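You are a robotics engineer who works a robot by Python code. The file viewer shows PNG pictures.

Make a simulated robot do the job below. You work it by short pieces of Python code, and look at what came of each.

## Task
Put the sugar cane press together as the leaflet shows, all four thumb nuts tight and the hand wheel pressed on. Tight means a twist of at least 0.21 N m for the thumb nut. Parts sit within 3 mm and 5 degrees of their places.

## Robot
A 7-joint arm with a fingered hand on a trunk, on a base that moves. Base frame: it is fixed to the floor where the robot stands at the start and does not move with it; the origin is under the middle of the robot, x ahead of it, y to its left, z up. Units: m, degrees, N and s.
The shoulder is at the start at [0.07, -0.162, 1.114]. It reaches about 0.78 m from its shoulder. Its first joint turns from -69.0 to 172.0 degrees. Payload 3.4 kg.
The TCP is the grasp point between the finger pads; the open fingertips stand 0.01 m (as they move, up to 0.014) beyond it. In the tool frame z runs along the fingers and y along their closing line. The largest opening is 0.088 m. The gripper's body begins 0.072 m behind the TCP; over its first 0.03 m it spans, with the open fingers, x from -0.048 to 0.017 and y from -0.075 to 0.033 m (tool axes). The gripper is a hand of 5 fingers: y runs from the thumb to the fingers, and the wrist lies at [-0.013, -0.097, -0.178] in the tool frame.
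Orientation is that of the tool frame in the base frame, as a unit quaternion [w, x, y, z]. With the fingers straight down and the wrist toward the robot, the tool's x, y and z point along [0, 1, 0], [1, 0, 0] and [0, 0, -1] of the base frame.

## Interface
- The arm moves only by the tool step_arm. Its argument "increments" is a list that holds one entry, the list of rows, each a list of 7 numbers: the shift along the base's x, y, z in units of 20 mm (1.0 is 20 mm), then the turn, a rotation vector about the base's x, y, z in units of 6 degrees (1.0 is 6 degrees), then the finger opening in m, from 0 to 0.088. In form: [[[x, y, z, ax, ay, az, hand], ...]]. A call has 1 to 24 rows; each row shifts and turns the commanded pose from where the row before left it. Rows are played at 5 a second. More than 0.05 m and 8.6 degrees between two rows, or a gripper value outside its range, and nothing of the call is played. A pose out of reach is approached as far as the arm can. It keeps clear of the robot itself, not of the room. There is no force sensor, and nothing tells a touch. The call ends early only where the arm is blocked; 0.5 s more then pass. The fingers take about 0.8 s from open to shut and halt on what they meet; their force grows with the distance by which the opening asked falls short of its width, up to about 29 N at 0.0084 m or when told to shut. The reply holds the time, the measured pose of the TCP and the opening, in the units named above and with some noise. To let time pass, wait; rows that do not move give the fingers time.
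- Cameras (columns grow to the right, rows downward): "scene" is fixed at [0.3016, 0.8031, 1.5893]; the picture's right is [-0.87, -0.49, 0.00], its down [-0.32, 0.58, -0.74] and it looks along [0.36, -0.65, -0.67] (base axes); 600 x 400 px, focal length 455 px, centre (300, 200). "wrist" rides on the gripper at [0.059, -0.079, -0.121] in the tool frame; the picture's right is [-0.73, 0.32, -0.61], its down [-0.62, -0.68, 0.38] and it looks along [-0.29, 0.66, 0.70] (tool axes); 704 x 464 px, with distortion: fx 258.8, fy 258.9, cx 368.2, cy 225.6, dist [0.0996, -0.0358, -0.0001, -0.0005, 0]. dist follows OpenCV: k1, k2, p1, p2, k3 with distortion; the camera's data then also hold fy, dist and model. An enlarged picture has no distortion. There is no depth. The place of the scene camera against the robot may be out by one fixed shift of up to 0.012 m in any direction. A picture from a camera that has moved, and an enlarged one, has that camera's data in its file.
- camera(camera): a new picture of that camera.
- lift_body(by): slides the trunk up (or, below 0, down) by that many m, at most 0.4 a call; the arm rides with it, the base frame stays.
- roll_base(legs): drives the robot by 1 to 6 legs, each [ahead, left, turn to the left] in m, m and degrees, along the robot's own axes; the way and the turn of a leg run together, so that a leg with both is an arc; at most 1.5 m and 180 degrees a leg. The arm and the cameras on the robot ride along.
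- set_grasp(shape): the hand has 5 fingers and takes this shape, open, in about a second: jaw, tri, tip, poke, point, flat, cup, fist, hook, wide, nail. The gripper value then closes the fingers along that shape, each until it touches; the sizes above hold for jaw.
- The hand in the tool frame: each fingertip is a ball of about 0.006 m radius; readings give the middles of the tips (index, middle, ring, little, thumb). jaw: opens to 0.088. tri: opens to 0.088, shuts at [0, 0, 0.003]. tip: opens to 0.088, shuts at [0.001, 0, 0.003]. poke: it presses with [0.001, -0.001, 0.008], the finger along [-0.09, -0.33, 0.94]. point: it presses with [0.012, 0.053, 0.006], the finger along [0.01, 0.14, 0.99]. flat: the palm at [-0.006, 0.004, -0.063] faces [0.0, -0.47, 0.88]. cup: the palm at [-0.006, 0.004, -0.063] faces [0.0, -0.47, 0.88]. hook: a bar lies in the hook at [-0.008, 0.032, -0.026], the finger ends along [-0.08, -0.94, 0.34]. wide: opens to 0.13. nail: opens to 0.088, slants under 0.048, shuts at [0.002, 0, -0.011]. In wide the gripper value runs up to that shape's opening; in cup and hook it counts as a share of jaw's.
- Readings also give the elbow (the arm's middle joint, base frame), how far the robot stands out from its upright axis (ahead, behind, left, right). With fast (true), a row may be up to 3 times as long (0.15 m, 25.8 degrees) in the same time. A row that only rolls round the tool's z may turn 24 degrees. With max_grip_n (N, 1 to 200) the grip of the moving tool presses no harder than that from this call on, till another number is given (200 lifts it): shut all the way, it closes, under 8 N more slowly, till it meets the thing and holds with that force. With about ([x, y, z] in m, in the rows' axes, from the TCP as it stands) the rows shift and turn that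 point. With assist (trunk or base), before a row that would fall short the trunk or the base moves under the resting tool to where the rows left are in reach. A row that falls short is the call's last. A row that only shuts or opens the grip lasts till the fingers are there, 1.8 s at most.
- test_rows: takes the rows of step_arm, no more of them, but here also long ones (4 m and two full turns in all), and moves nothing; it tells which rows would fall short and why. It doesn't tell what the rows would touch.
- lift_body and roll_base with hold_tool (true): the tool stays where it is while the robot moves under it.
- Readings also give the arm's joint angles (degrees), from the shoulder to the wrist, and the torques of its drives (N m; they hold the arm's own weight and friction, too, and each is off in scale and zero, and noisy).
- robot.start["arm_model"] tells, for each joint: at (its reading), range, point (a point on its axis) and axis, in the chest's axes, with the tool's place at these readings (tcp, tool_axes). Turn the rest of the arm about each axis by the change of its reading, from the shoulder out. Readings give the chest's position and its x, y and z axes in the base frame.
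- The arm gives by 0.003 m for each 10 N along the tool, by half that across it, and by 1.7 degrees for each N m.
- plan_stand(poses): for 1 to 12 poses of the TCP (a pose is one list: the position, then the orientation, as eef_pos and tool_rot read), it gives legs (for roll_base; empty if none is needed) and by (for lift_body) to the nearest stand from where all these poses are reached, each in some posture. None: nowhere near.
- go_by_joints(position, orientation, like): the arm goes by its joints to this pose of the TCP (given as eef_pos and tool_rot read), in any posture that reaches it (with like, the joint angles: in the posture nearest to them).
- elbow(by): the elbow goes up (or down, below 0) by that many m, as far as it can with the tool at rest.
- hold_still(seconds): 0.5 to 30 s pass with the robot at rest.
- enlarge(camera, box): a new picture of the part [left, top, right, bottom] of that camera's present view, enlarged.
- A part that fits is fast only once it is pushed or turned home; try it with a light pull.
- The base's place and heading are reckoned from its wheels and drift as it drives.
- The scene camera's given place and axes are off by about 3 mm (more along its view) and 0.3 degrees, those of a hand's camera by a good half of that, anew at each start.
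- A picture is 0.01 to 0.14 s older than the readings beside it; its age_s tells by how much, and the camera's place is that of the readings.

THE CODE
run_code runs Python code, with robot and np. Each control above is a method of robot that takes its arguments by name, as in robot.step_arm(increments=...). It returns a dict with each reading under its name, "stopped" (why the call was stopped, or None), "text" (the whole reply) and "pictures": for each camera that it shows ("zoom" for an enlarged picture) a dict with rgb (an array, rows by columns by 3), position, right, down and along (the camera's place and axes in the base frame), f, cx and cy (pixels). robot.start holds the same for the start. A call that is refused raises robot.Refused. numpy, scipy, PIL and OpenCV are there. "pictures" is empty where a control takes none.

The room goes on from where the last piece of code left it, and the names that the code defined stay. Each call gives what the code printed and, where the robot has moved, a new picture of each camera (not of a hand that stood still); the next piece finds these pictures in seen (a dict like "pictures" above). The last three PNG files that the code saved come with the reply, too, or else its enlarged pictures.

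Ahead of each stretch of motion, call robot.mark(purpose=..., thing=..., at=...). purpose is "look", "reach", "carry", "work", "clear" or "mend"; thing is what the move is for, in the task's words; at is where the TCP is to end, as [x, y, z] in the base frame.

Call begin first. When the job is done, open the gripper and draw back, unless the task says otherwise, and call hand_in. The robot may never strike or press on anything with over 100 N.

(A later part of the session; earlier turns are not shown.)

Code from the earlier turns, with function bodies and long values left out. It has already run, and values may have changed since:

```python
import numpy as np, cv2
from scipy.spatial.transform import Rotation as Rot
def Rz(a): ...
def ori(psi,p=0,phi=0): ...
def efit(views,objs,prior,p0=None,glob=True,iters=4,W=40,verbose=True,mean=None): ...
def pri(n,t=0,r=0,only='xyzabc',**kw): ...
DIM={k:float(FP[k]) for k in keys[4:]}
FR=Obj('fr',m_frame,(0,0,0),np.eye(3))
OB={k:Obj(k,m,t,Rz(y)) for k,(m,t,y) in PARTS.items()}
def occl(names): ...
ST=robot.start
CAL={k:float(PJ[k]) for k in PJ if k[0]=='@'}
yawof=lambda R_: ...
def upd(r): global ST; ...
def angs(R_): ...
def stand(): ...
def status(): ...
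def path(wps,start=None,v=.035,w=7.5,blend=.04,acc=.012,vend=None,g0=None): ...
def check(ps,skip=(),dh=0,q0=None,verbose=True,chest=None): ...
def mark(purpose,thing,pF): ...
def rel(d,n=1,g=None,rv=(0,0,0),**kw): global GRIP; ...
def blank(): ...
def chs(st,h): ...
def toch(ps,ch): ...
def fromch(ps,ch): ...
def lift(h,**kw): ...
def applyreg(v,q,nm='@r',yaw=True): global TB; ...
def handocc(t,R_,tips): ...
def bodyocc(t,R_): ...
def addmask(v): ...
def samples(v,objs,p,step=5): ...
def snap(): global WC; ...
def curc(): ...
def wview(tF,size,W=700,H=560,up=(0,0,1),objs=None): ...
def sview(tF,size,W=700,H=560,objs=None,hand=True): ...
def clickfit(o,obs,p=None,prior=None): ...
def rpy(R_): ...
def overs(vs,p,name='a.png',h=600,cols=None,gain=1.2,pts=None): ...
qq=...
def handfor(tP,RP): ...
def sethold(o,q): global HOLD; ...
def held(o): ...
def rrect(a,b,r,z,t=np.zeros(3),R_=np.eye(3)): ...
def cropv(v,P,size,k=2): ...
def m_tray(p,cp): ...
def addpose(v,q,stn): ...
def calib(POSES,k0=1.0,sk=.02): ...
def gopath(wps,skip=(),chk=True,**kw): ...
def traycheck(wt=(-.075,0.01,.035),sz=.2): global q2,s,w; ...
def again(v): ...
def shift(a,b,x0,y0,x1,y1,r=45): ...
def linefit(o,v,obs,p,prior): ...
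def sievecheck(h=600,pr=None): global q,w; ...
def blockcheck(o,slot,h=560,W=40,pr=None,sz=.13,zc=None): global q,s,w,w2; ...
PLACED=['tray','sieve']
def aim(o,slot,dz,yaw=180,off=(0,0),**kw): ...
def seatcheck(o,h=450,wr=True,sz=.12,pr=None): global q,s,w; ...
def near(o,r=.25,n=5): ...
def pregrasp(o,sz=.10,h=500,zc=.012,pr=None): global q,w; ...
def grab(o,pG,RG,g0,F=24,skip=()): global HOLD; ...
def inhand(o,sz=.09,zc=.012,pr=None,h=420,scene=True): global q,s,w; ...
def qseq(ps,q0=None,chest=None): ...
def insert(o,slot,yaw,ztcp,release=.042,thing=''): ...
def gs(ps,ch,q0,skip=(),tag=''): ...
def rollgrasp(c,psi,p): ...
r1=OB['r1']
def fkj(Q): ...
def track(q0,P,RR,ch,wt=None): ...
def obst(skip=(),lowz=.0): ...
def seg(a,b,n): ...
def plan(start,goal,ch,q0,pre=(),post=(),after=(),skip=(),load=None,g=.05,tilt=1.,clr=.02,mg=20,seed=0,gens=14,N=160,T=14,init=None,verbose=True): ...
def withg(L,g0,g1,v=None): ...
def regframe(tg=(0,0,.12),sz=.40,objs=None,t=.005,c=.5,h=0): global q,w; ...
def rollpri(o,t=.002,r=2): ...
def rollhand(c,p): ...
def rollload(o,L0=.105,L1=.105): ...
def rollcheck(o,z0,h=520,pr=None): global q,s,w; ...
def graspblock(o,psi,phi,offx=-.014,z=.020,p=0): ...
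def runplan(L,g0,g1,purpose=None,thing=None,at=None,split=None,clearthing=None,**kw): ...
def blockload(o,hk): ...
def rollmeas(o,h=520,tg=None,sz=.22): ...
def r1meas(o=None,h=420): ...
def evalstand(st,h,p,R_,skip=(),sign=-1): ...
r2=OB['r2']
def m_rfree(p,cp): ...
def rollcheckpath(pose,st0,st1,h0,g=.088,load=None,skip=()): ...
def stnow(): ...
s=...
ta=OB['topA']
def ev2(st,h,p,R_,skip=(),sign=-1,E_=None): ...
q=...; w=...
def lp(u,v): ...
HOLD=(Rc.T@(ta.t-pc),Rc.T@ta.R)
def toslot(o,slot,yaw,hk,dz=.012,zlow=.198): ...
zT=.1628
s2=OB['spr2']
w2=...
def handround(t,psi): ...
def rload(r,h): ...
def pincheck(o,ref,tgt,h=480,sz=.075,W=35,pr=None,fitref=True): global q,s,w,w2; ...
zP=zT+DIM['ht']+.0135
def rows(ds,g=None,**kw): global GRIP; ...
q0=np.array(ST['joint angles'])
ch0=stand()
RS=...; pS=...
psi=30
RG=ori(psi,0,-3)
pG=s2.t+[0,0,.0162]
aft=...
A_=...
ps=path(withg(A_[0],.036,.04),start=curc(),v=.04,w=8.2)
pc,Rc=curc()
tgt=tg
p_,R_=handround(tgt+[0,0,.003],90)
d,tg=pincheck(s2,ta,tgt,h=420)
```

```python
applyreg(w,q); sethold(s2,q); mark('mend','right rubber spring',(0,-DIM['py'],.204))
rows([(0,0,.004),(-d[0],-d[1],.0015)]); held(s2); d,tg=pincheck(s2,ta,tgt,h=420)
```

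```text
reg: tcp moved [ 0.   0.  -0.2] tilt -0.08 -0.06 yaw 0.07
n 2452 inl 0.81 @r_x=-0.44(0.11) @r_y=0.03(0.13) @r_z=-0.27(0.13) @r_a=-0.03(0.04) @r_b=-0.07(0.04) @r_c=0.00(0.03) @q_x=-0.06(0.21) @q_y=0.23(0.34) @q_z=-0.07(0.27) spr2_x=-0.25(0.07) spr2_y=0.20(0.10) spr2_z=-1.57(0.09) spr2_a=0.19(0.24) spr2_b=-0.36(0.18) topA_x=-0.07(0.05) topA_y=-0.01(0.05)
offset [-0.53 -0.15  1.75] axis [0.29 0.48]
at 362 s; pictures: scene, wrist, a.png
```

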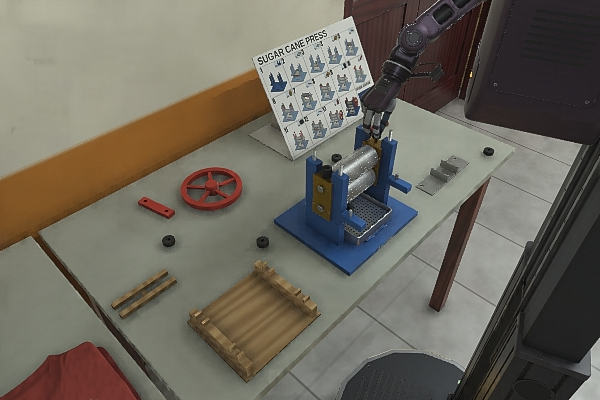

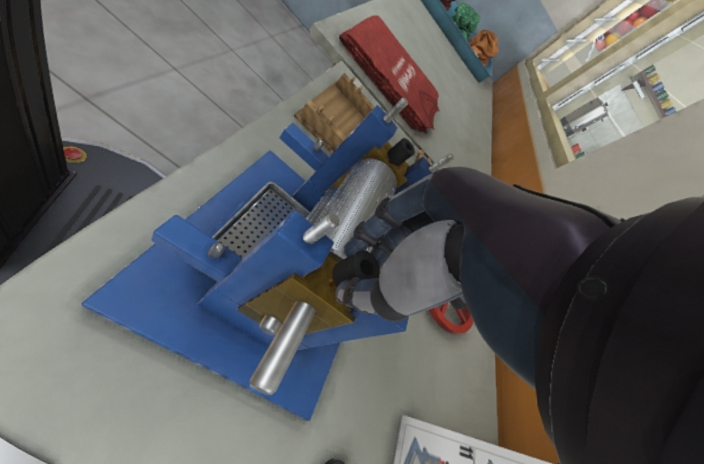

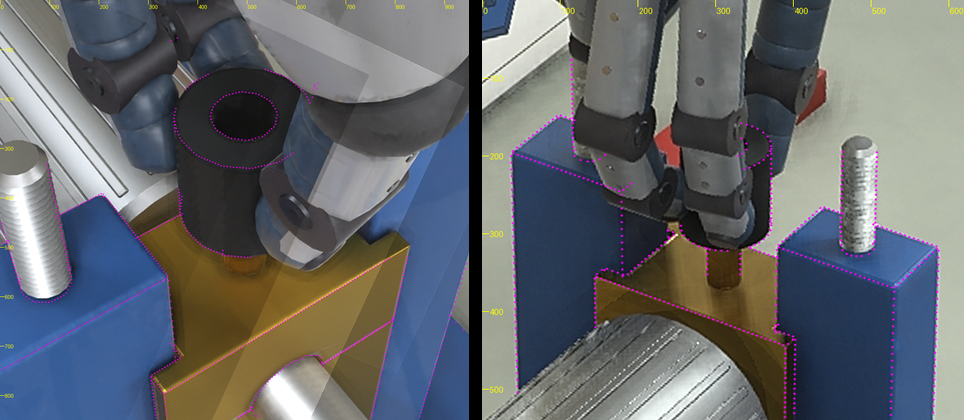

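```python
applyreg(w,q); sethold(s2,q); mark('carry','right rubber spring',(0,-DIM['py'],.204))
rows([(.0003,.0001,-.002),(0,0,-.003)]); held(s2); d,tg=pincheck(s2,ta,tgt,h=300)
if d[2]<-.002:
    rows([(-d[0]*.6,-d[1]*.6,-.004),(0,0,-.004),(0,0,-(.0135+d[2]-.008)-.0004)])
    mark('clear','right rubber spring',(0,-.085,.26)); rel([0,0,0],1,g=.036); snap(); status()
    s2.t=np.r_[ta.t[:2],zT+DIM['ht']]; s2.R=np.eye(3); d,_=pincheck(s2,None,s2.t,h=420); applyreg(w,q); s2.t=s2.pose(q)[0]; PLACED.append('spr2')
    w_=wview((0,-.12,.135),.14,900,800,objs=[FR,r1,r2]+[OB[k] for k in PLACED if k[:3] in('low','mid','top')])
    q_=efit([w_],None,{**pri('@r',.001,.1,c=.1),**pri('r1',.0002,.05,'xyzac',y=.003),**pri('r2',.0002,.05,'xyzac',y=.003)},p0=CAL,W=30); print((r1.pose(q_)[0]*1000).round(1),(r2.pose(q_)[0]*1000).round(1)); overs([w_],q_,'b.png',h=520)
```

```text
reg: tcp moved [-0.3 -0.  -0.2] tilt -0.03 -0.07 yaw 0.0
n 2450 inl 0.80 @r_x=-0.08(0.10) @r_y=-0.03(0.13) @r_z=-0.31(0.13) @r_a=-0.08(0.04) @r_b=-0.16(0.04) @r_c=-0.10(0.03) @q_x=-0.03(0.21) @q_y=0.20(0.34) @q_z=-0.05(0.27) spr2_x=0.39(0.07) spr2_y=-0.62(0.10) spr2_z=-0.08(0.10) spr2_a=0.20(0.26) spr2_b=0.20(0.19) topA_x=-0.11(0.05) topA_y=-0.05(0.05)
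offset [ 0.1  -0.53 -1.85] axis [0.56 0.17]
at 363 s; pictures: scene, wrist, a.png
```

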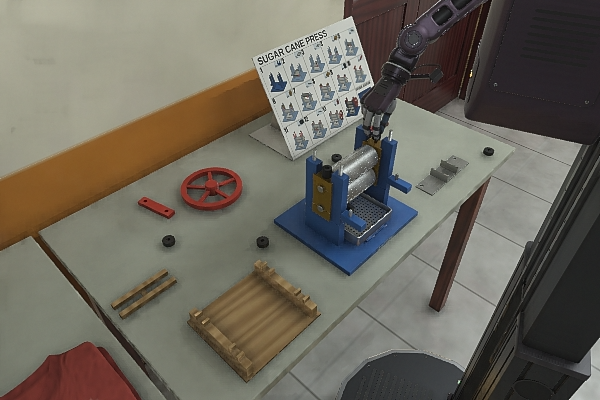

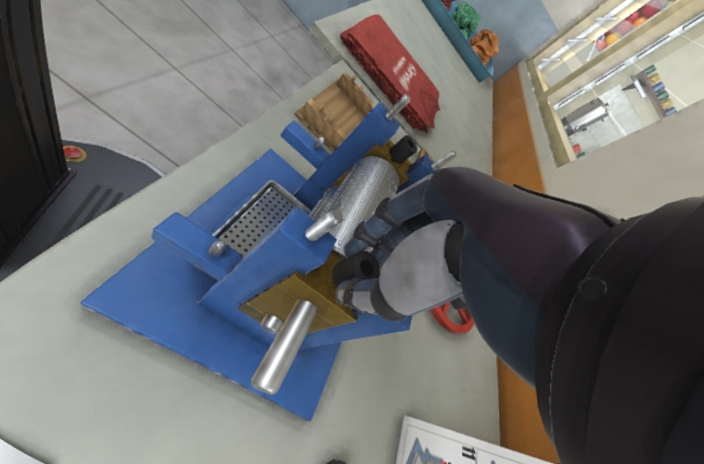

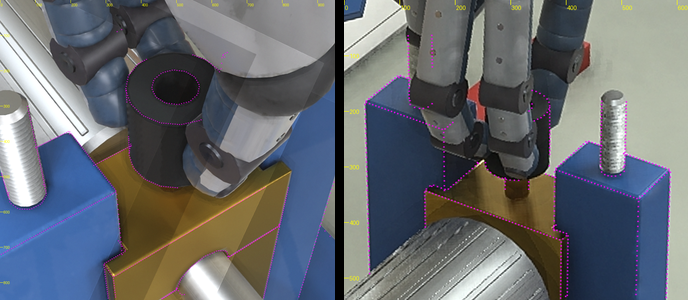

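```python
applyreg(w,q); sethold(s2,q)
rows([(0,.0003,-.004),(0,0,-.004),(0,0,-.004)])
mark('clear','right rubber spring',(0,-.085,.26)); rel([0,0,0],1,g=.036); snap(); status()
s2.t=np.r_[ta.t[:2],zT+DIM['ht']]; s2.R=np.eye(3); d,_=pincheck(s2,None,s2.t,h=420); applyreg(w,q); s2.t=s2.pose(q)[0]; PLACED.append('spr2')
w_=wview((0,-.12,.135),.14,900,800,objs=[FR,r1,r2]+[OB[k] for k in PLACED if k[:3] in('low','mid','top')])
q_=efit([w_],None,{**pri('@r',.001,.1,c=.1),**pri('r1',.0002,.05,'xyzac',y=.003),**pri('r2',.0002,.05,'xyzac',y=.003)},p0=CAL,W=30); print((r1.pose(q_)[0]*1000).round(1),(r2.pose(q_)[0]*1000).round(1)); overs([w_],q_,'b.png',h=520)
```

```text
reg: tcp moved [ 0.4 -0.3 -0.3] tilt -0.08 -0.16 yaw -0.1
t 365.5 tcp [-0.0007 -0.0894  0.2043] ang [89.96  1.6  -1.77] open 0.0353 q [27.1, 80.7, -75.3, 113.3, 102.3, -22.2, -65.8] elbow [-0.107 -0.349  0.554] chest [-0.365  0.044  0.619] 19.6 stopped None
n 2633 inl 0.77 @r_x=-1.20(0.10) @r_y=0.55(0.11) @r_z=-0.10(0.11) @r_a=0.02(0.04) @r_b=-0.09(0.04) @r_c=0.18(0.03) @q_x=-0.06(0.21) @q_y=0.27(0.34) @q_z=0.01(0.27) spr2_x=0.08(0.06) spr2_y=0.03(0.08) spr2_z=0.23(0.09) spr2_a=-0.49(0.19) spr2_b=0.20(0.17)
offset [0.08 0.03 0.23] axis [0.2  0.49]
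reg: tcp moved [-1.3  0.8  0. ] tilt 0.02 -0.09 yaw 0.18
n 1116 inl 0.83 @r_x=0.33(0.15) @r_y=0.45(0.20) @r_z=-0.83(0.16) @r_a=-0.07(0.04) @r_b=0.02(0.03) @r_c=0.02(0.06) r1_x=0.13(0.14) r1_y=-0.08(0.13) r1_z=0.03(0.20) r1_a=0.00(0.05) r1_c=0.02(0.05) r2_x=-0.33(0.13) r2_y=-1.99(0.10) r2_z=0.02(0.17) r2_a=0.00(0.05) r2_c=-0.04(0.05)
[  0.1  -2.1 103.9] [ -0.3  -2.7 161.4]
at 366 s; pictures: scene, wrist, a.png, b.png
```

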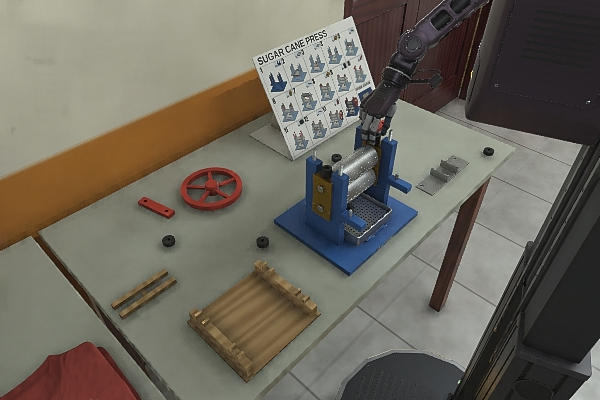

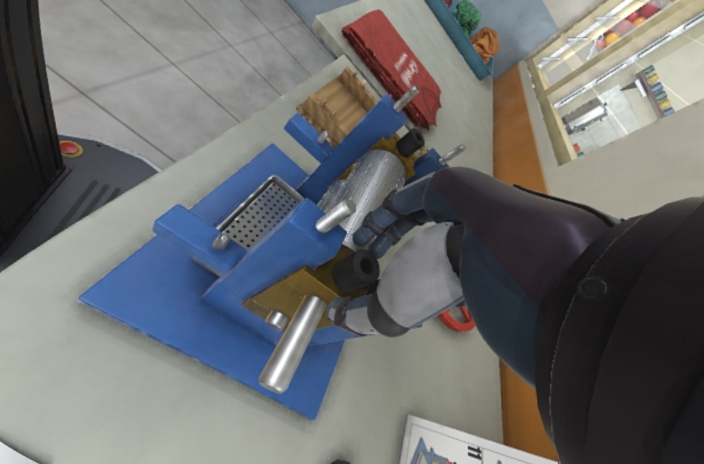

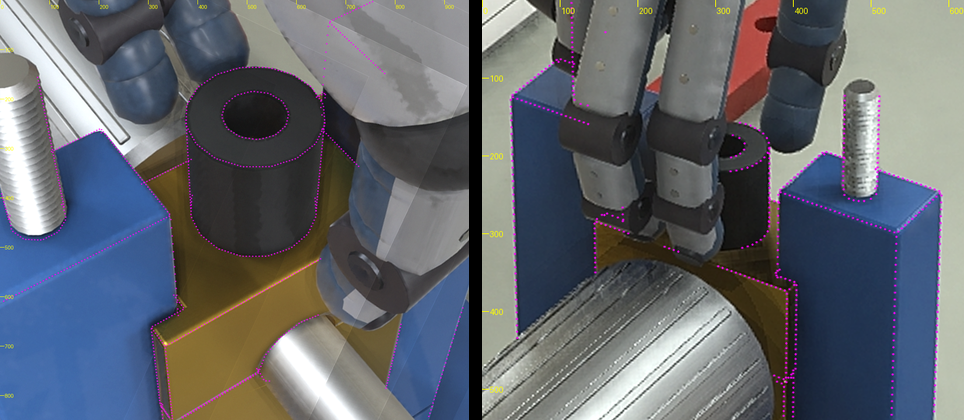

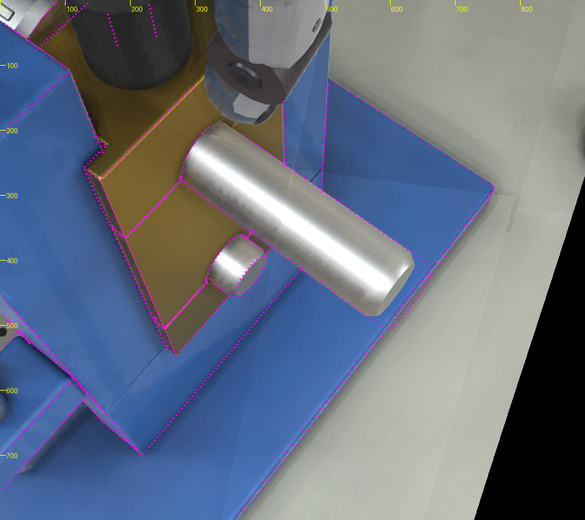

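```python
cR=OB['capR']; cL=OB['capL']; q0=np.array(ST['joint angles']); pc,Rc=curc(); ch0=stand(); St=stnow(); print(St)
for hC,p in((.52,0),(.54,0),(.5,0)):
    RG=ori(-.7,p,0); pG=cR.t+[0,0,.0098]; RS=ori(90,p,0); pS=np.array([0,-.0847,.26]); chC=chs(St,hC); dz=.62-hC
    pre_=(pG+[0,0,.075],RG,0.); goal=fromch(toch([pre_],chC),ch0)[0]
    aft=[([pre_[:2],(pG,RG),(pG+[0,0,.03],RG)],chC),([(pG+[0,0,.03+dz],RG),(np.array([.1,-.25,.24]),ori(40,0,0)),(np.array([0.02,-.13,.28]),ori(80,0,0)),(pS,RS),(np.r_[pS[:2],.219],RS)],ch0)]
    print(hC,end=' '); A_=plan((pc,Rc),goal[:2],ch0,q0,pre=[(pc+[0,0.0,.045],Rc)],after=aft,tilt=.5,g=.04,skip=['capR'],gens=10)
blank()
```

```text
(np.float64(-0.36714738212788645), np.float64(0.043988783395908046), 19.779204301036835)
0.52 plan cost 0.83 len 0.36 (direct 0.35) margin 12 (step 14/26 j5) hand 0.019 arm 0.171 tilt 4 yaw 10 q [ 43.  77. -94.  61. 135.  -6. -29.] end [  2.  78. -43. 115.  94. -33. -57.]
0.54 plan cost 1.35 len 0.37 (direct 0.35) margin 8 (step 14/26 j5) hand 0.020 arm 0.168 tilt 5 yaw 24 q [ 38.  74. -89.  56. 151.  -6. -45.] end [ -1.  78. -39. 115.  93. -34. -57.]
0.5 plan cost 0.58 len 0.37 (direct 0.34) margin 15 (step 19/26 j5) hand 0.022 arm 0.175 tilt 6 yaw 11 q [  52.   81. -102.   66.  121.   -6.  -14.] end [  4.  79. -45. 115.  94. -33. -57.]
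at 366 s; pictures: z.png
```

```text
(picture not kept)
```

```python
for hC,phi in((.5,6),(.5,-6),(.48,0),(.48,6)):
    RG=ori(-.7,0,phi); pG=cR.t+[0,0,.0098]; RS=ori(90,0,phi); pS=np.array([0,-.0847,.26]); chC=chs(St,hC); dz=.62-hC
    pre_=(pG+[0,0,.075],RG,0.); goal=fromch(toch([pre_],chC),ch0)[0]
    aft=[([pre_[:2],(pG,RG),(pG+[0,0,.03],RG)],chC),([(pG+[0,0,.03+dz],RG),(np.array([.1,-.25,.24]),ori(40,0,phi)),(np.array([0.02,-.13,.28]),ori(80,0,phi)),(pS,RS),(np.r_[pS[:2],.219],RS)],ch0)]
    print(hC,phi,end=' '); A_=plan((pc,Rc),goal[:2],ch0,q0,pre=[(pc+[0,0.0,.045],Rc)],after=aft,tilt=.5,g=.04,skip=['capR'],gens=10)
    ps=path([(pG,RG,.04)],start=pre_[:2]); print('    ',track(A_[1],np.array([a[0] for a in ps])[None],np.array([a[1] for a in ps])[None],chC)[0][0,-1].round(0))
blank()
```

```text
0.5 6 plan cost 0.76 len 0.36 (direct 0.34) margin 5 (step 19/26 j5) hand 0.021 arm 0.177 tilt 9 yaw 15 q [ 26.  79. -69.  60. 141. -14. -37.] end [ -2.  73. -33. 111.  97. -45. -58.]
     [ 21.  62. -57.  35. 149. -22. -58.]
0.5 -6 plan cost 0.63 len 0.38 (direct 0.34) margin 19 (step 2/26 j4) hand 0.030 arm 0.165 tilt 4 yaw 11 q [ 51.  81. -99.  70.  53. -10.  50.] end [ 18.  82. -64. 119.  85. -22. -51.]
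     [ 39.  68. -97.  51.  46.   0.  60.]
0.48 0 plan cost 1.32 len 0.39 (direct 0.34) margin 16 (step 19/26 j5) hand 0.030 arm 0.186 tilt 11 yaw 16 q [  71.   83. -121.   69.  113.   -6.   -5.] end [  6.  79. -47. 115.  94. -32. -57.]
     [ 29.  71. -78.  52. 145.  -8. -43.]
0.48 6 plan cost 0.68 len 0.36 (direct 0.34) margin 5 (step 18/26 j5) hand 0.020 arm 0.184 tilt 2 yaw 2 q [ 27.  82. -69.  64. 135. -15. -30.] end [  1.  75. -37. 111.  98. -43. -58.]
     [ 20.  67. -58.  44. 146. -19. -51.]
at 366 s; pictures: z.png
```

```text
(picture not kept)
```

```python
hC,phi=.5,-6
RG=ori(-.7,0,phi); pG=cR.t+[0,0,.0103]; RS=ori(90,0,phi); chC=chs(St,hC); dz=.62-hC
pre_=(pG+[0,0,.075],RG,0.); goal=fromch(toch([pre_],chC),ch0)[0]
aft=[([pre_[:2],(pG,RG),(pG+[0,0,.03],RG)],chC),([(pG+[0,0,.03+dz],RG),(np.array([.1,-.25,.24]),ori(40,0,phi)),(np.array([0.02,-.13,.28]),ori(80,0,phi)),(pS,RS),(np.r_[pS[:2],.219],RS)],ch0)]
A_=plan((pc,Rc),goal[:2],ch0,q0,pre=[(pc+[0,0.0,.045],Rc)],after=aft,tilt=.5,g=.04,skip=['capR'],clr=.022)
if runplan(A_[0],.036,.044,'reach','right red cap',pG,split=pc+[0,0.0,.045],clearthing='right rubber spring',blend=.02):
    lift(hC); snap(); status(); pregrasp(cR,.15,h=500,zc=.006)
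```

```text
plan cost 0.60 len 0.36 (direct 0.34) margin 19 (step 24/26 j4) hand 0.021 arm 0.166 tilt 3 yaw -0 q [  54.   81. -103.   70.   52.   -9.   51.] end [ 22.  83. -70. 119.  85. -21. -51.]
           margin  20@5/20 j4 step 13 q4min  71  [ 24.  81. -66.  71.  60. -14.  36.]
t 370.7 tcp [ 0.1892 -0.3691  0.1984] ang [-0.68 -0.15 -5.25] open 0.043 q [46.5, 81.0, -94.3, 70.2, 55.2, -9.8, 47.1] elbow [-0.093 -0.347  0.563] chest [-0.365  0.044  0.618] 19.8 stopped None
t 372.8 tcp [ 0.1873 -0.3687  0.0825] ang [-0.59 -0.13 -5.41] open 0.043 q [52.1, 80.8, -101.6, 70.2, 51.8, -8.8, 51.9] elbow [-0.09  -0.344  0.45 ] chest [-0.367  0.045  0.502] 19.8 stopped None
n 278 inl 0.98 @r_x=0.16(0.51) @r_y=1.64(0.43) @r_z=0.38(0.76) @r_a=0.01(0.12) @r_b=-0.00(0.12) @r_c=0.01(0.12) capR_c=-0.02(0.19)
reg: tcp moved [0.2 1.7 0.4] tilt 0.01 -0.0 yaw 0.01
at 373 s; pictures: scene, wrist, a.png
```

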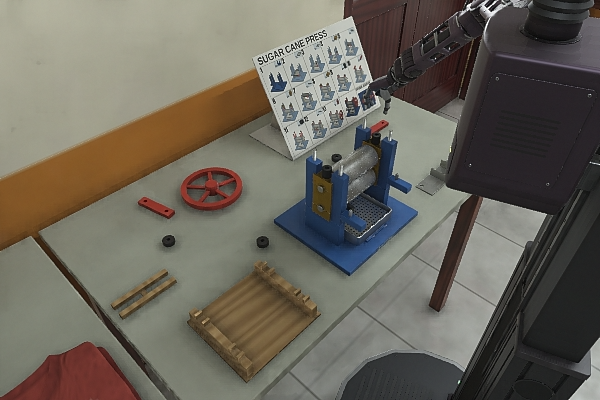

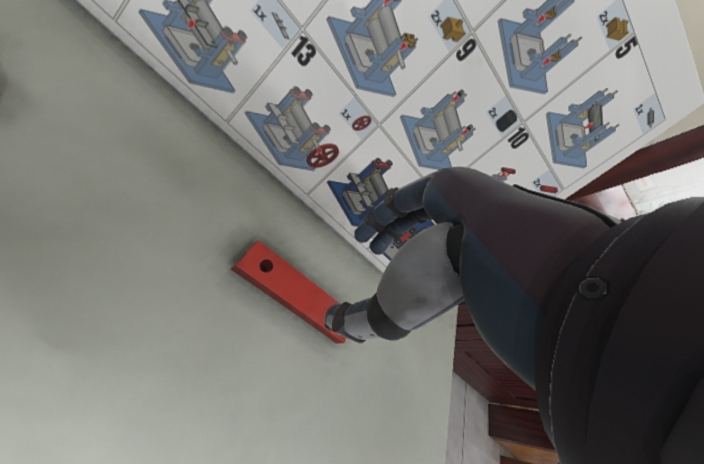

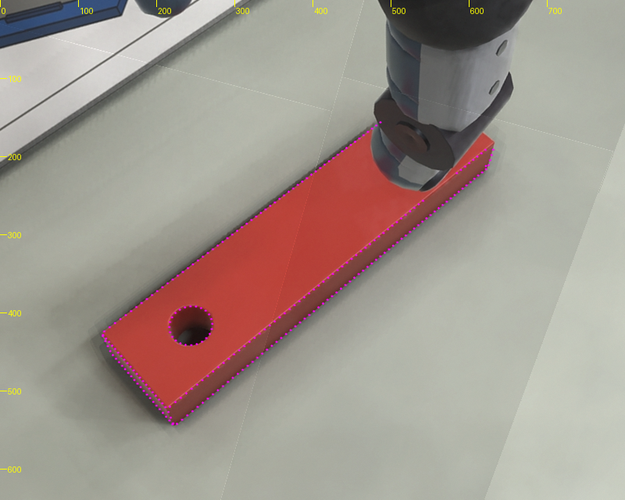

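```python
RG=ori(yawof(cR.R)-90,3,-4.5); pG=cR.t+[0,0,.0098]
grab(cR,pG,RG,.037,F=18); status()
mark('carry','right red cap',(0,-DIM['py'],.219))
pc,Rc=curc(); gopath([(pc+[0,0,.03],Rc,0.)],chk=False,v=.016,acc=.008); inhand(cR,sz=.13,zc=.006,scene=True,pr=pri('capR',.002,4),h=480)
for yw in(0,180): print(yw,angs(handfor((0,0,0),Rz(yw))[1]))
```

```text
rows 7 margin 48 bad [] {'wrist': (0.151, 'r21', 3), 'fing': (0.0005, 'table', 7), 'arm': (0.1996, 'stud-1-1', 7)} q [ 29.  68. -82.  50.  41.   2.  60.]
  miss cam [-1.8  0.6  2.7] eef [0.2 1.3 2.5] deg [0.06 0.13 0.23]
open 0.0201 [[0.0069, 0.0129, 0.0018], [-0.009, 0.012, 0.0026], [-0.0204, -0.0049, -0.0486], [-0.0303, -0.0075, -0.0527], [-0.0001, -0.0191, 0.0018]]
t 376.2 tcp [ 0.1865 -0.3705  0.0114] ang [-0.56  2.87 -4.54] open 0.0201 q [28.7, 68.2, -80.9, 51.0, 35.4, 1.4, 64.7] elbow [-0.086 -0.316  0.38 ] chest [-0.368  0.046  0.503] 19.8 stopped None
  miss cam [ 0.5  0.8 -4.8] eef [ 0.4  1.4 -4.4] deg [ 0.01 -0.18  0.14]
n 277 inl 0.91 capR_x=-2.67(0.63) capR_y=-0.70(0.91) capR_z=-0.34(0.71) capR_a=-0.45(0.39) capR_b=1.06(0.68) capR_c=-1.32(0.28) @r_x=0.35(0.67) @r_y=-0.25(0.90) @r_z=-0.02(0.79) @r_a=0.00(0.10) @r_b=-0.00(0.10) @r_c=0.00(0.10)
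reg: tcp moved [ 0.4 -0.2 -0. ] tilt 0.0 -0.0 yaw 0.0
[ 0.1865 -0.3708  0.0248] [ 0.87  0.47 88.06] hold [ 0.0006 -0.0022  0.0127]
0 [-88.49   3.83  -4.  ]
180 [91.51  3.83 -4.  ]
at 378 s; pictures: scene, wrist, a.png
```

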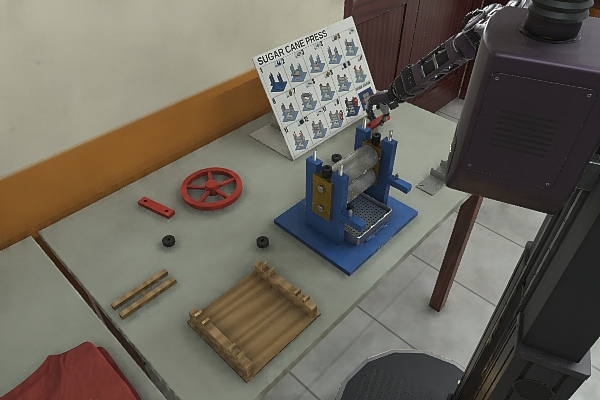

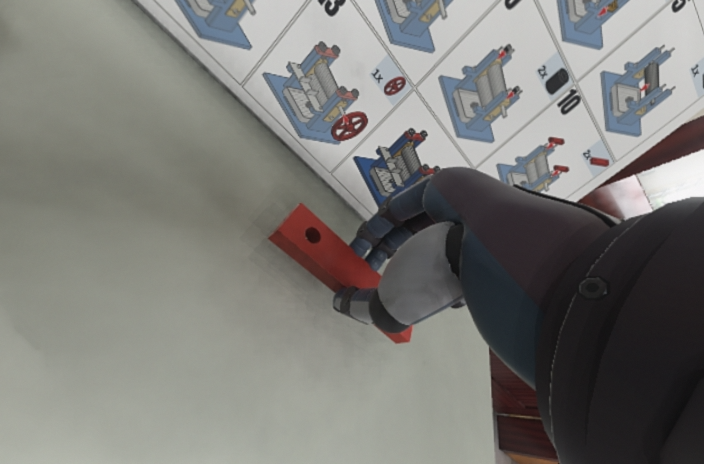

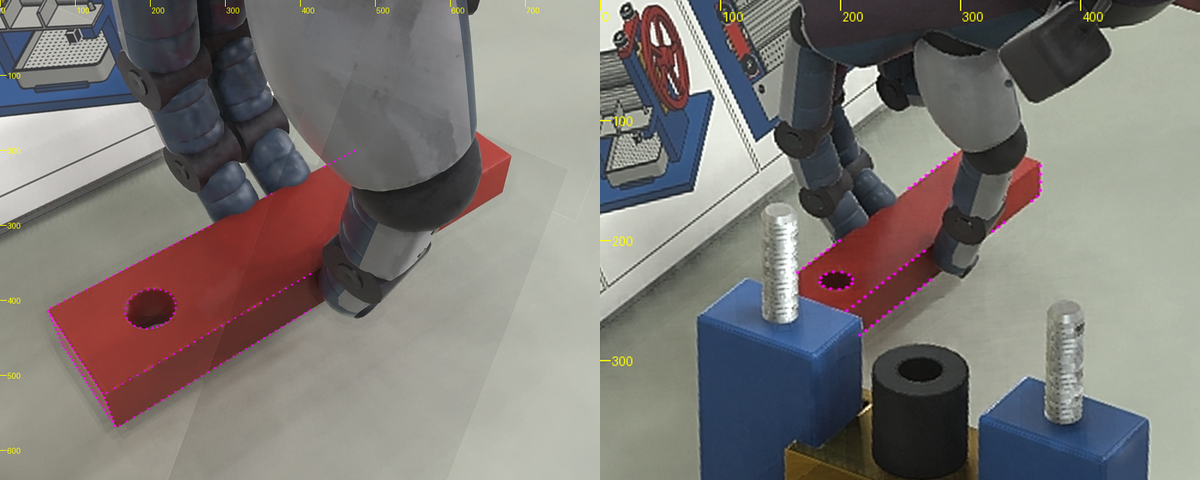

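```python
lift(.63); snap(); held(cR)
def capload(): return np.array([(*(HOLD[0]+HOLD[1]@np.array([x,0,.0057])),.0135) for x in(-.042,-.021,0,.021,.042)])
def capcheck(o,slot,h=480,W=35,pr=None):
    global w,w2,s,q
    y=slot*DIM['py']; oc=occl([k for k in PLACED if k!=o.n]); oth=[OB[k] for k in PLACED if k[:3]=='top']; oc=[b for b in oc if b.n[:3]!='top']
    c=np.array([0,y,(o.t[2]+DIM['H'])/2+.005])
    w=wview(c+[-.012,0,0],.135,1150,1000,objs=[FR,o]+oth+oc); w2=wview((0,y*.5,.13),.36,900,900,objs=[FR]+occl([o.n])+occl([k for k in PLACED if k!=o.n]))
    s=sview(c,.15,760,620,objs=[FR,o]+oth+oc); s['cg']=s['cg']+[('@q',np.eye(3))]
    q=efit([w2,w,s],None,{**pri('@r',.002,.15,c=.25),**pri('@q',.0005,0),**(pr or pri(o.n,.002,2))},p0=CAL,W=W); t,R_=o.pose(q)
    ax=R_[:,0]*np.sign(R_[0,0]); e=[(t+k*DIM['cx_']*ax-[k*DIM['px'],y,DIM['Hs']])*1000 for k in(-1,1)]
    print('near hole',e[0].round(2),'far hole',e[1].round(2),'rpy',rpy(R_)); overs([w,s],q,h=h); return (e[0]+e[1])/2000,e
def tocap(o,slot,yaw):
    p_,R_=handfor((0,slot*DIM['py'],DIM['Hs']+.009),Rz(yaw)); top=(p_+[0,0,.018],R_)
    B_=plan(curc(),top,stand(),np.array(ST['joint angles']),post=[(p_,R_),(p_-[0,0,.036],R_)],skip=[o.n],load=capload(),tilt=.25,clr=.018,g=.025)
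    if runplan(B_[0][:-1],0,0,v=.032,w=6,acc=.008,blend=.015): held(o); return capcheck(o,slot)
d,e=tocap(cR,-1,180)
```

```text
plan cost 0.40 len 0.36 (direct 0.36) margin 21 (step 13/16 j4) hand 0.019 arm 0.205 tilt 0 yaw 5 q [ 32.  82. -81. 115. -71.  19. 106.] end [ 32.  82. -81. 115. -71.  19. 106.]
           margin  16@12/24 j3 step 84 q4min  60  [-15.  84. -26. 121. -79.  27. 116.]
t 385.3 tcp [-0.0021 -0.0837  0.2593] ang [91.63  4.14 -4.17] open 0.0154 q [28.7, 87.2, -73.5, 121.1, -74.3, 21.8, 112.4] elbow [-0.115 -0.358  0.595] chest [-0.366  0.045  0.629] 19.8 stopped None
n 3074 inl 0.81 @r_x=0.24(0.11) @r_y=-1.45(0.10) @r_z=-1.63(0.13) @r_a=0.01(0.03) @r_b=-0.02(0.03) @r_c=-0.04(0.02) @q_x=-0.09(0.21) @q_y=0.30(0.33) @q_z=-0.05(0.26) capR_x=0.35(0.06) capR_y=-1.83(0.13) capR_z=-1.55(0.10) capR_a=1.70(0.36) capR_b=0.22(0.12) capR_c=1.64(0.14)
near hole [-0.97 -2.17  9.57] far hole [-1.32 -0.22  9.43] rpy [  -1.99   -0.11 -178.45]
at 385 s; pictures: scene, wrist, a.png
```

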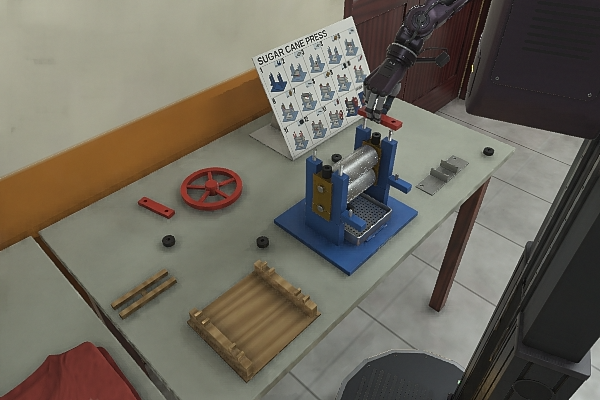

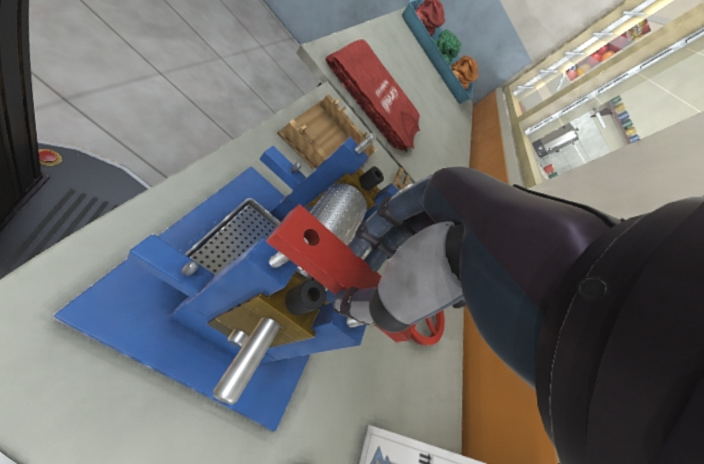

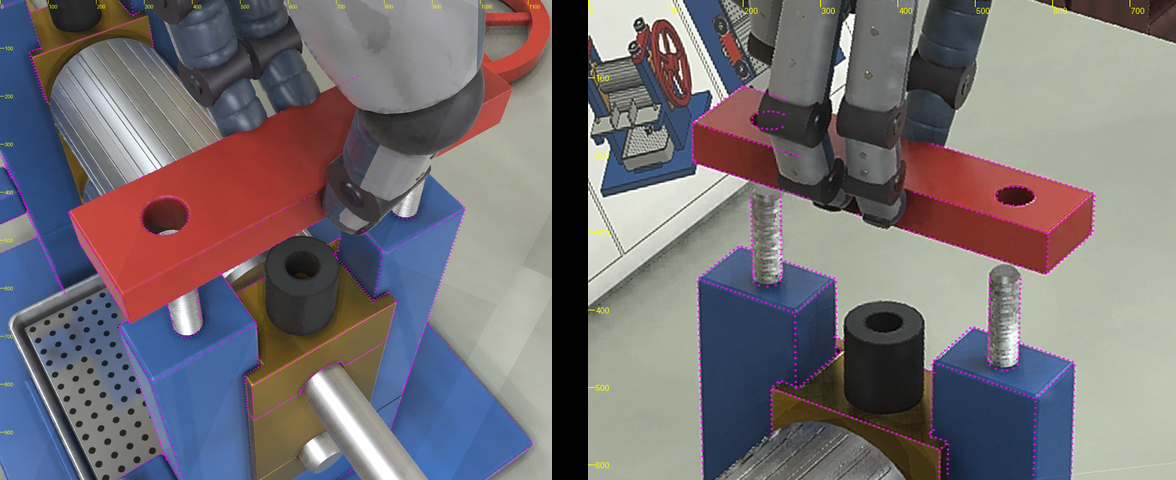

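```python
applyreg(w,q); sethold(cR,q); p_,R_=handfor((0,-DIM['py'],DIM['Hs']+.003),Rz(180))
gopath([(p_,R_,0.)],chk=False,v=.004,acc=.003); held(cR); d,e=capcheck(cR,-1,h=400,pr=pri('capR',.0015,1))
```

```text
reg: tcp moved [ 0.3 -1.5 -1.6] tilt 0.01 -0.02 yaw -0.04
  miss cam [ 1.2 -0.3 -1.6] eef [ 1.   1.5 -2.5] deg [0.15 0.1  0.14]
n 2974 inl 0.82 @r_x=-0.97(0.11) @r_y=0.98(0.10) @r_z=0.93(0.13) @r_a=0.05(0.03) @r_b=-0.06(0.03) @r_c=-0.10(0.02) @q_x=-0.04(0.22) @q_y=0.34(0.33) @q_z=0.01(0.27) capR_x=-1.67(0.06) capR_y=0.69(0.13) capR_z=1.26(0.11) capR_a=1.29(0.37) capR_b=1.47(0.13) capR_c=-3.69(0.14)
near hole [-0.29  2.61  3.63] far hole [-0.77 -1.83  1.61] rpy [ -1.4   -1.61 176.47]
at 386 s; pictures: scene, wrist, a.png
```

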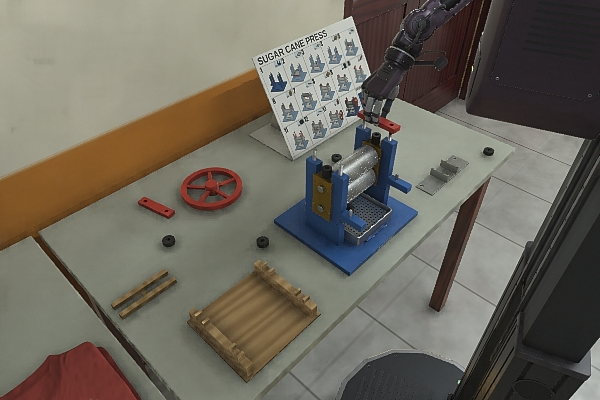

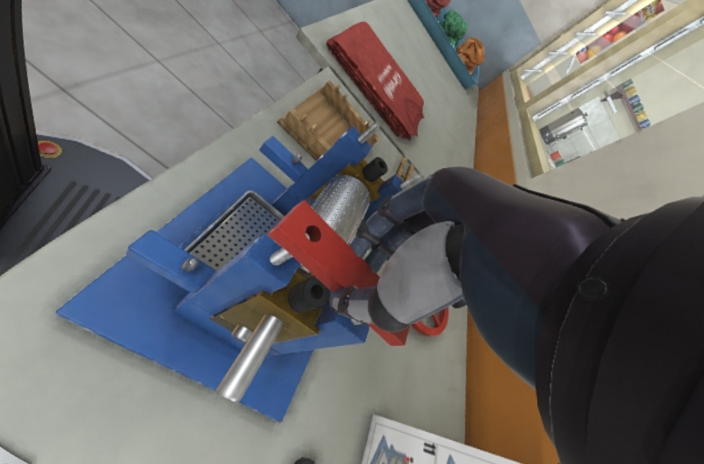

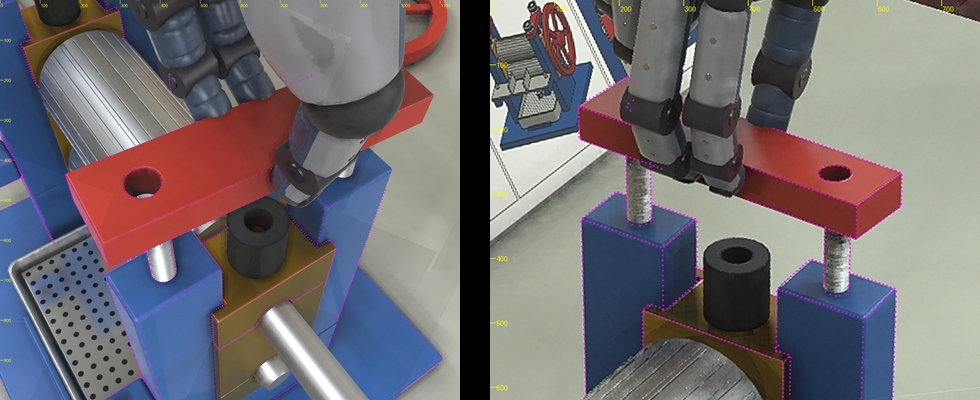

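```python
applyreg(w,q); sethold(cR,q); print(ST['gripper_width'],ST['fingertips'])
def quick(o,sz=.135,pr=None,zc=.006):
    global wq,qq
    snap(); held(o); wq=wview(o.t+o.R@[0,0,zc],sz,900,760,objs=[o]); qq=efit([wq],None,pr or pri(o.n,.001,2,z=.0004),p0=CAL,W=30,verbose=False); t,R_=o.pose(qq); pc,Rc=curc()
    return Rc.T@(t-pc),np.degrees(Rot.from_matrix((Rc.T@R_)@HOLD[1].T).as_rotvec())
for i in range(6):
    upd(robot.hold_still(seconds=.5)); a,b=quick(cR); print(ST['time_s'],(a*1000).round(1),b.round(2),ST['gripper_width'],np.array(ST['fingertips'])[[0,1,4]].round(4).tolist())
blank()
```

```text
reg: tcp moved [-0.7  1.   1.1] tilt 0.05 -0.06 yaw -0.1
0.0163 [[0.0071, 0.0116, 0.0023], [-0.0079, 0.0113, 0.0025], [-0.0205, -0.0042, -0.0549], [-0.0306, -0.0047, -0.0589], [0.002, -0.0193, 0.0033]]
386.9 [ 1.5 -2.8 12.3] [ 0.56  0.05 -0.17] 0.0163 [[0.0071, 0.0116, 0.0023], [-0.0079, 0.0113, 0.0025], [0.002, -0.0193, 0.0033]]
387.4 [ 1.1 -2.9 12.3] [ 0.7   0.06 -1.52] 0.0163 [[0.0071, 0.0116, 0.0023], [-0.0074, 0.0114, 0.0035], [0.0003, -0.0189, 0.0032]]
387.9 [ 1.1 -2.9 12.3] [ 0.72  0.05 -1.53] 0.0163 [[0.0071, 0.0116, 0.0023], [-0.0074, 0.0114, 0.0035], [0.0003, -0.0189, 0.0032]]
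388.4 [ 1.1 -2.9 12.2] [ 0.74  0.07 -1.56] 0.0163 [[0.0071, 0.0116, 0.0023], [-0.0074, 0.0114, 0.0035], [0.0003, -0.0189, 0.0032]]
389.0 [ 0.7 -2.9 12.2] [ 0.06  0.06 -2.74] 0.0163 [[0.0071, 0.0116, 0.0023], [-0.0074, 0.0114, 0.0035], [-0.0008, -0.0191, 0.0033]]
389.5 [ 0.7 -2.9 12.2] [ 0.15  0.07 -2.77] 0.0163 [[0.0071, 0.0116, 0.0023], [-0.0074, 0.0114, 0.0035], [-0.0008, -0.0191, 0.0033]]
at 389 s; pictures: scene, wrist, z.png
```

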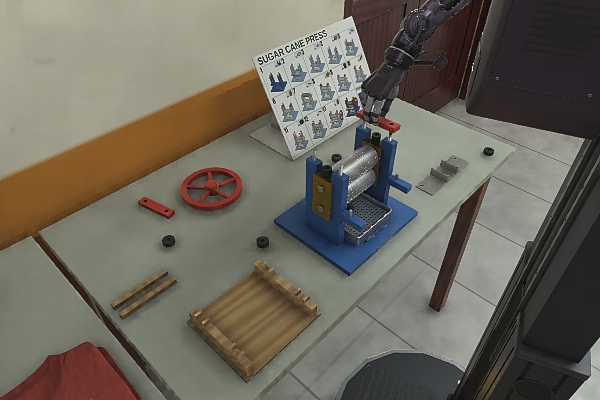

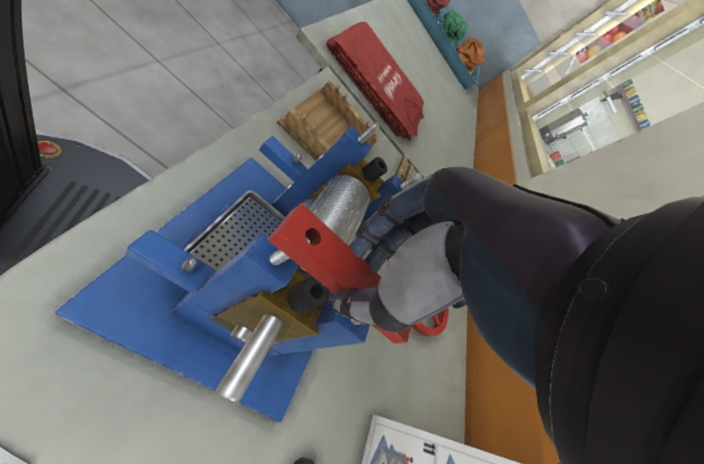

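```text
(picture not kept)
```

```python
sethold(cR,qq); held(cR); d,e=capcheck(cR,-1,h=400,pr=pri('capR',.0015,1.5))
def capgo(o,d,e,dz):
    yawc=-np.degrees((e[1][1]-e[0][1])/72.); t,R_=o.pose(q); applyreg(w,q); sethold(o,q); tq=np.array(ST['joint torques'])
    z0=min(e[0][2],e[1][2])/1000; a=max(z0-.0012,0)
    rows([(-d[0],-d[1],-a*.5,0,0,yawc),(0,0,-a*.5),(0,0,-.0025),(0,0,-(d[2]-a-.0025+dz))]); print('dtq',np.array(ST['joint torques'])-tq,np.array(ST['fingertips'])[[0,1,4]].round(4).tolist()); held(o)
if max(np.abs(e[0][:2]).max(),np.abs(e[1][:2]).max())<2.:
    capgo(cR,d,e,.004); d,e=capcheck(cR,-1,h=480,pr=pri('capR',.002,2))
```

```text
n 2931 inl 0.82 @r_x=0.22(0.11) @r_y=0.16(0.10) @r_z=0.05(0.13) @r_a=0.00(0.03) @r_b=-0.00(0.03) @r_c=-0.01(0.02) @q_x=-0.06(0.21) @q_y=0.30(0.33) @q_z=-0.05(0.27) capR_x=0.26(0.07) capR_y=0.26(0.13) capR_z=-0.08(0.11) capR_a=0.37(0.37) capR_b=0.12(0.12) capR_c=-0.05(0.14)
near hole [0.76 1.11 3.9 ] far hole [0.4  0.09 1.81] rpy [ -1.43  -1.66 179.18]
reg: tcp moved [0.2 0.1 0.1] tilt 0.0 -0.0 yaw -0.01
dtq [-0.51 -0.44 -0.08 -0.19 -0.06 -0.07  0.06] [[0.0071, 0.0116, 0.0023], [-0.0072, 0.0122, 0.0033], [-0.0008, -0.0191, 0.0033]]
n 2872 inl 0.82 @r_x=-0.07(0.12) @r_y=-1.14(0.10) @r_z=0.40(0.13) @r_a=0.00(0.03) @r_b=0.06(0.03) @r_c=0.00(0.02) @q_x=-0.10(0.22) @q_y=0.34(0.33) @q_z=-0.10(0.27) capR_x=-0.23(0.07) capR_y=-1.33(0.12) capR_z=0.72(0.10) capR_a=-0.13(0.39) capR_b=-0.05(0.12) capR_c=0.02(0.14)
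near hole [-0.35 -0.2  -2.12] far hole [-0.69 -0.55 -3.79] rpy [ -0.98  -1.33 179.72]
at 391 s; pictures: scene, wrist, a.png
```

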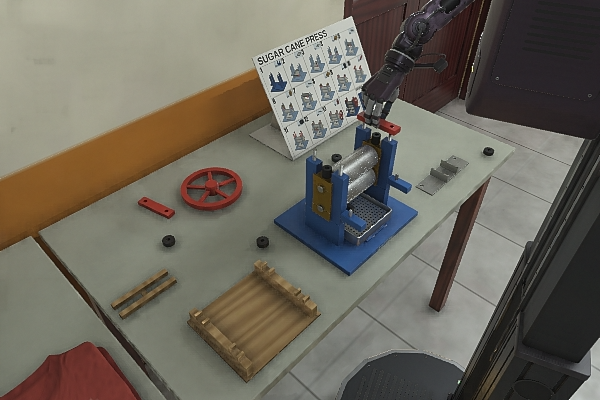

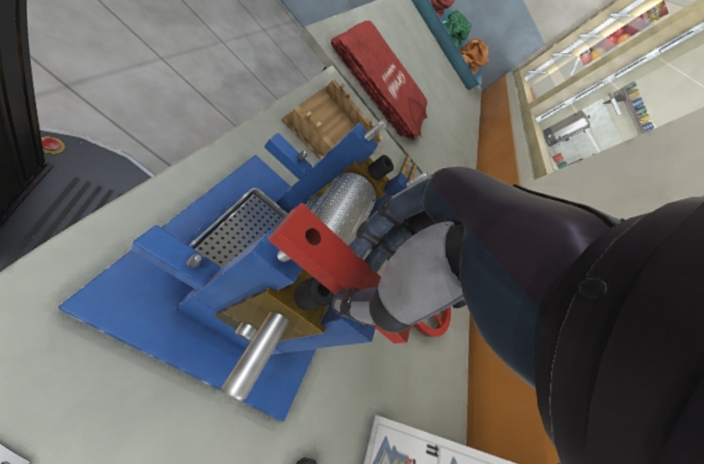

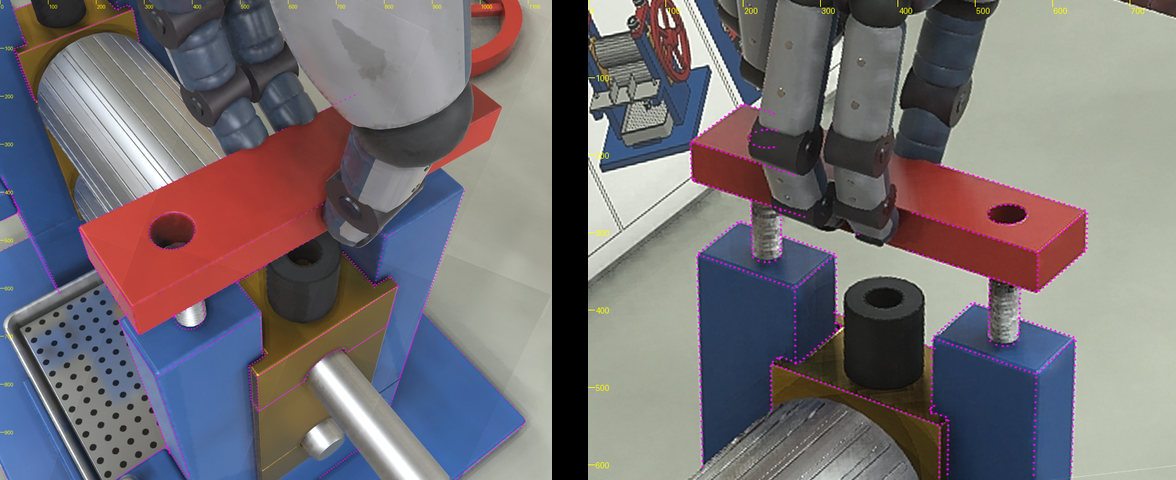

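```python
applyreg(w,q); sethold(cR,q); tq=np.array(ST['joint torques'])
rows([(.0003,.0002,-.005,0,-.5,0),(0,0,-.007,0,-.5,0),(0,0,-.007),(0,0,-.004),(0,0,-.0018)]); print('dtq',np.array(ST['joint torques'])-tq); held(cR); d,e=capcheck(cR,-1,h=300,pr=pri('capR',.002,2))
if d[2]<-.025:
    mark('clear','right red cap',(0,-.085,.27)); rel([0,0,0],1,g=.04); snap(); status()
    cR.t=np.array([0,-DIM['py'],DIM['H']]); cR.R=Rz(180); d,e=capcheck(cR,-1,h=480,pr=pri('capR',.001,1))
```

```text
reg: tcp moved [-0.2 -1.1  0.3] tilt 0.0 0.06 yaw 0.0
dtq [ 0.7  -0.48 -0.07 -0.7  -0.04  0.21 -0.13]
n 2520 inl 0.83 @r_x=-0.06(0.10) @r_y=0.04(0.10) @r_z=-0.49(0.14) @r_a=0.02(0.03) @r_b=-0.07(0.03) @r_c=0.03(0.02) @q_x=0.00(0.21) @q_y=0.28(0.34) @q_z=-0.04(0.28) capR_x=0.44(0.06) capR_y=0.41(0.14) capR_z=-0.82(0.12) capR_a=-0.70(0.44) capR_b=-0.40(0.14) capR_c=0.34(0.15)
near hole [  0.25   0.07 -26.46] far hole [ -0.07   0.06 -26.73] rpy [ -0.31  -0.22 179.99]
t 394.2 tcp [-0.0006 -0.0815  0.222 ] ang [90.27  2.11 -5.18] open 0.0399 q [32.2, 82.2, -81.3, 116.7, -84.5, 18.1, 119.4] elbow [-0.108 -0.352  0.569] chest [-0.366  0.045  0.627] 19.6 stopped None
n 2475 inl 0.83 @r_x=-0.66(0.10) @r_y=0.61(0.10) @r_z=-0.79(0.15) @r_a=0.13(0.03) @r_b=-0.12(0.03) @r_c=-0.01(0.02) @q_x=-0.12(0.21) @q_y=0.32(0.34) @q_z=-0.04(0.28) capR_x=0.41(0.06) capR_y=-0.28(0.13) capR_z=0.55(0.12) capR_a=0.34(0.39) capR_b=0.10(0.14) capR_c=-0.37(0.13)
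near hole [  0.58  -0.04 -26.69] far hole [  0.25  -0.51 -26.81] rpy [ -0.34  -0.1  179.63]
at 394 s; pictures: scene, wrist, a.png
```

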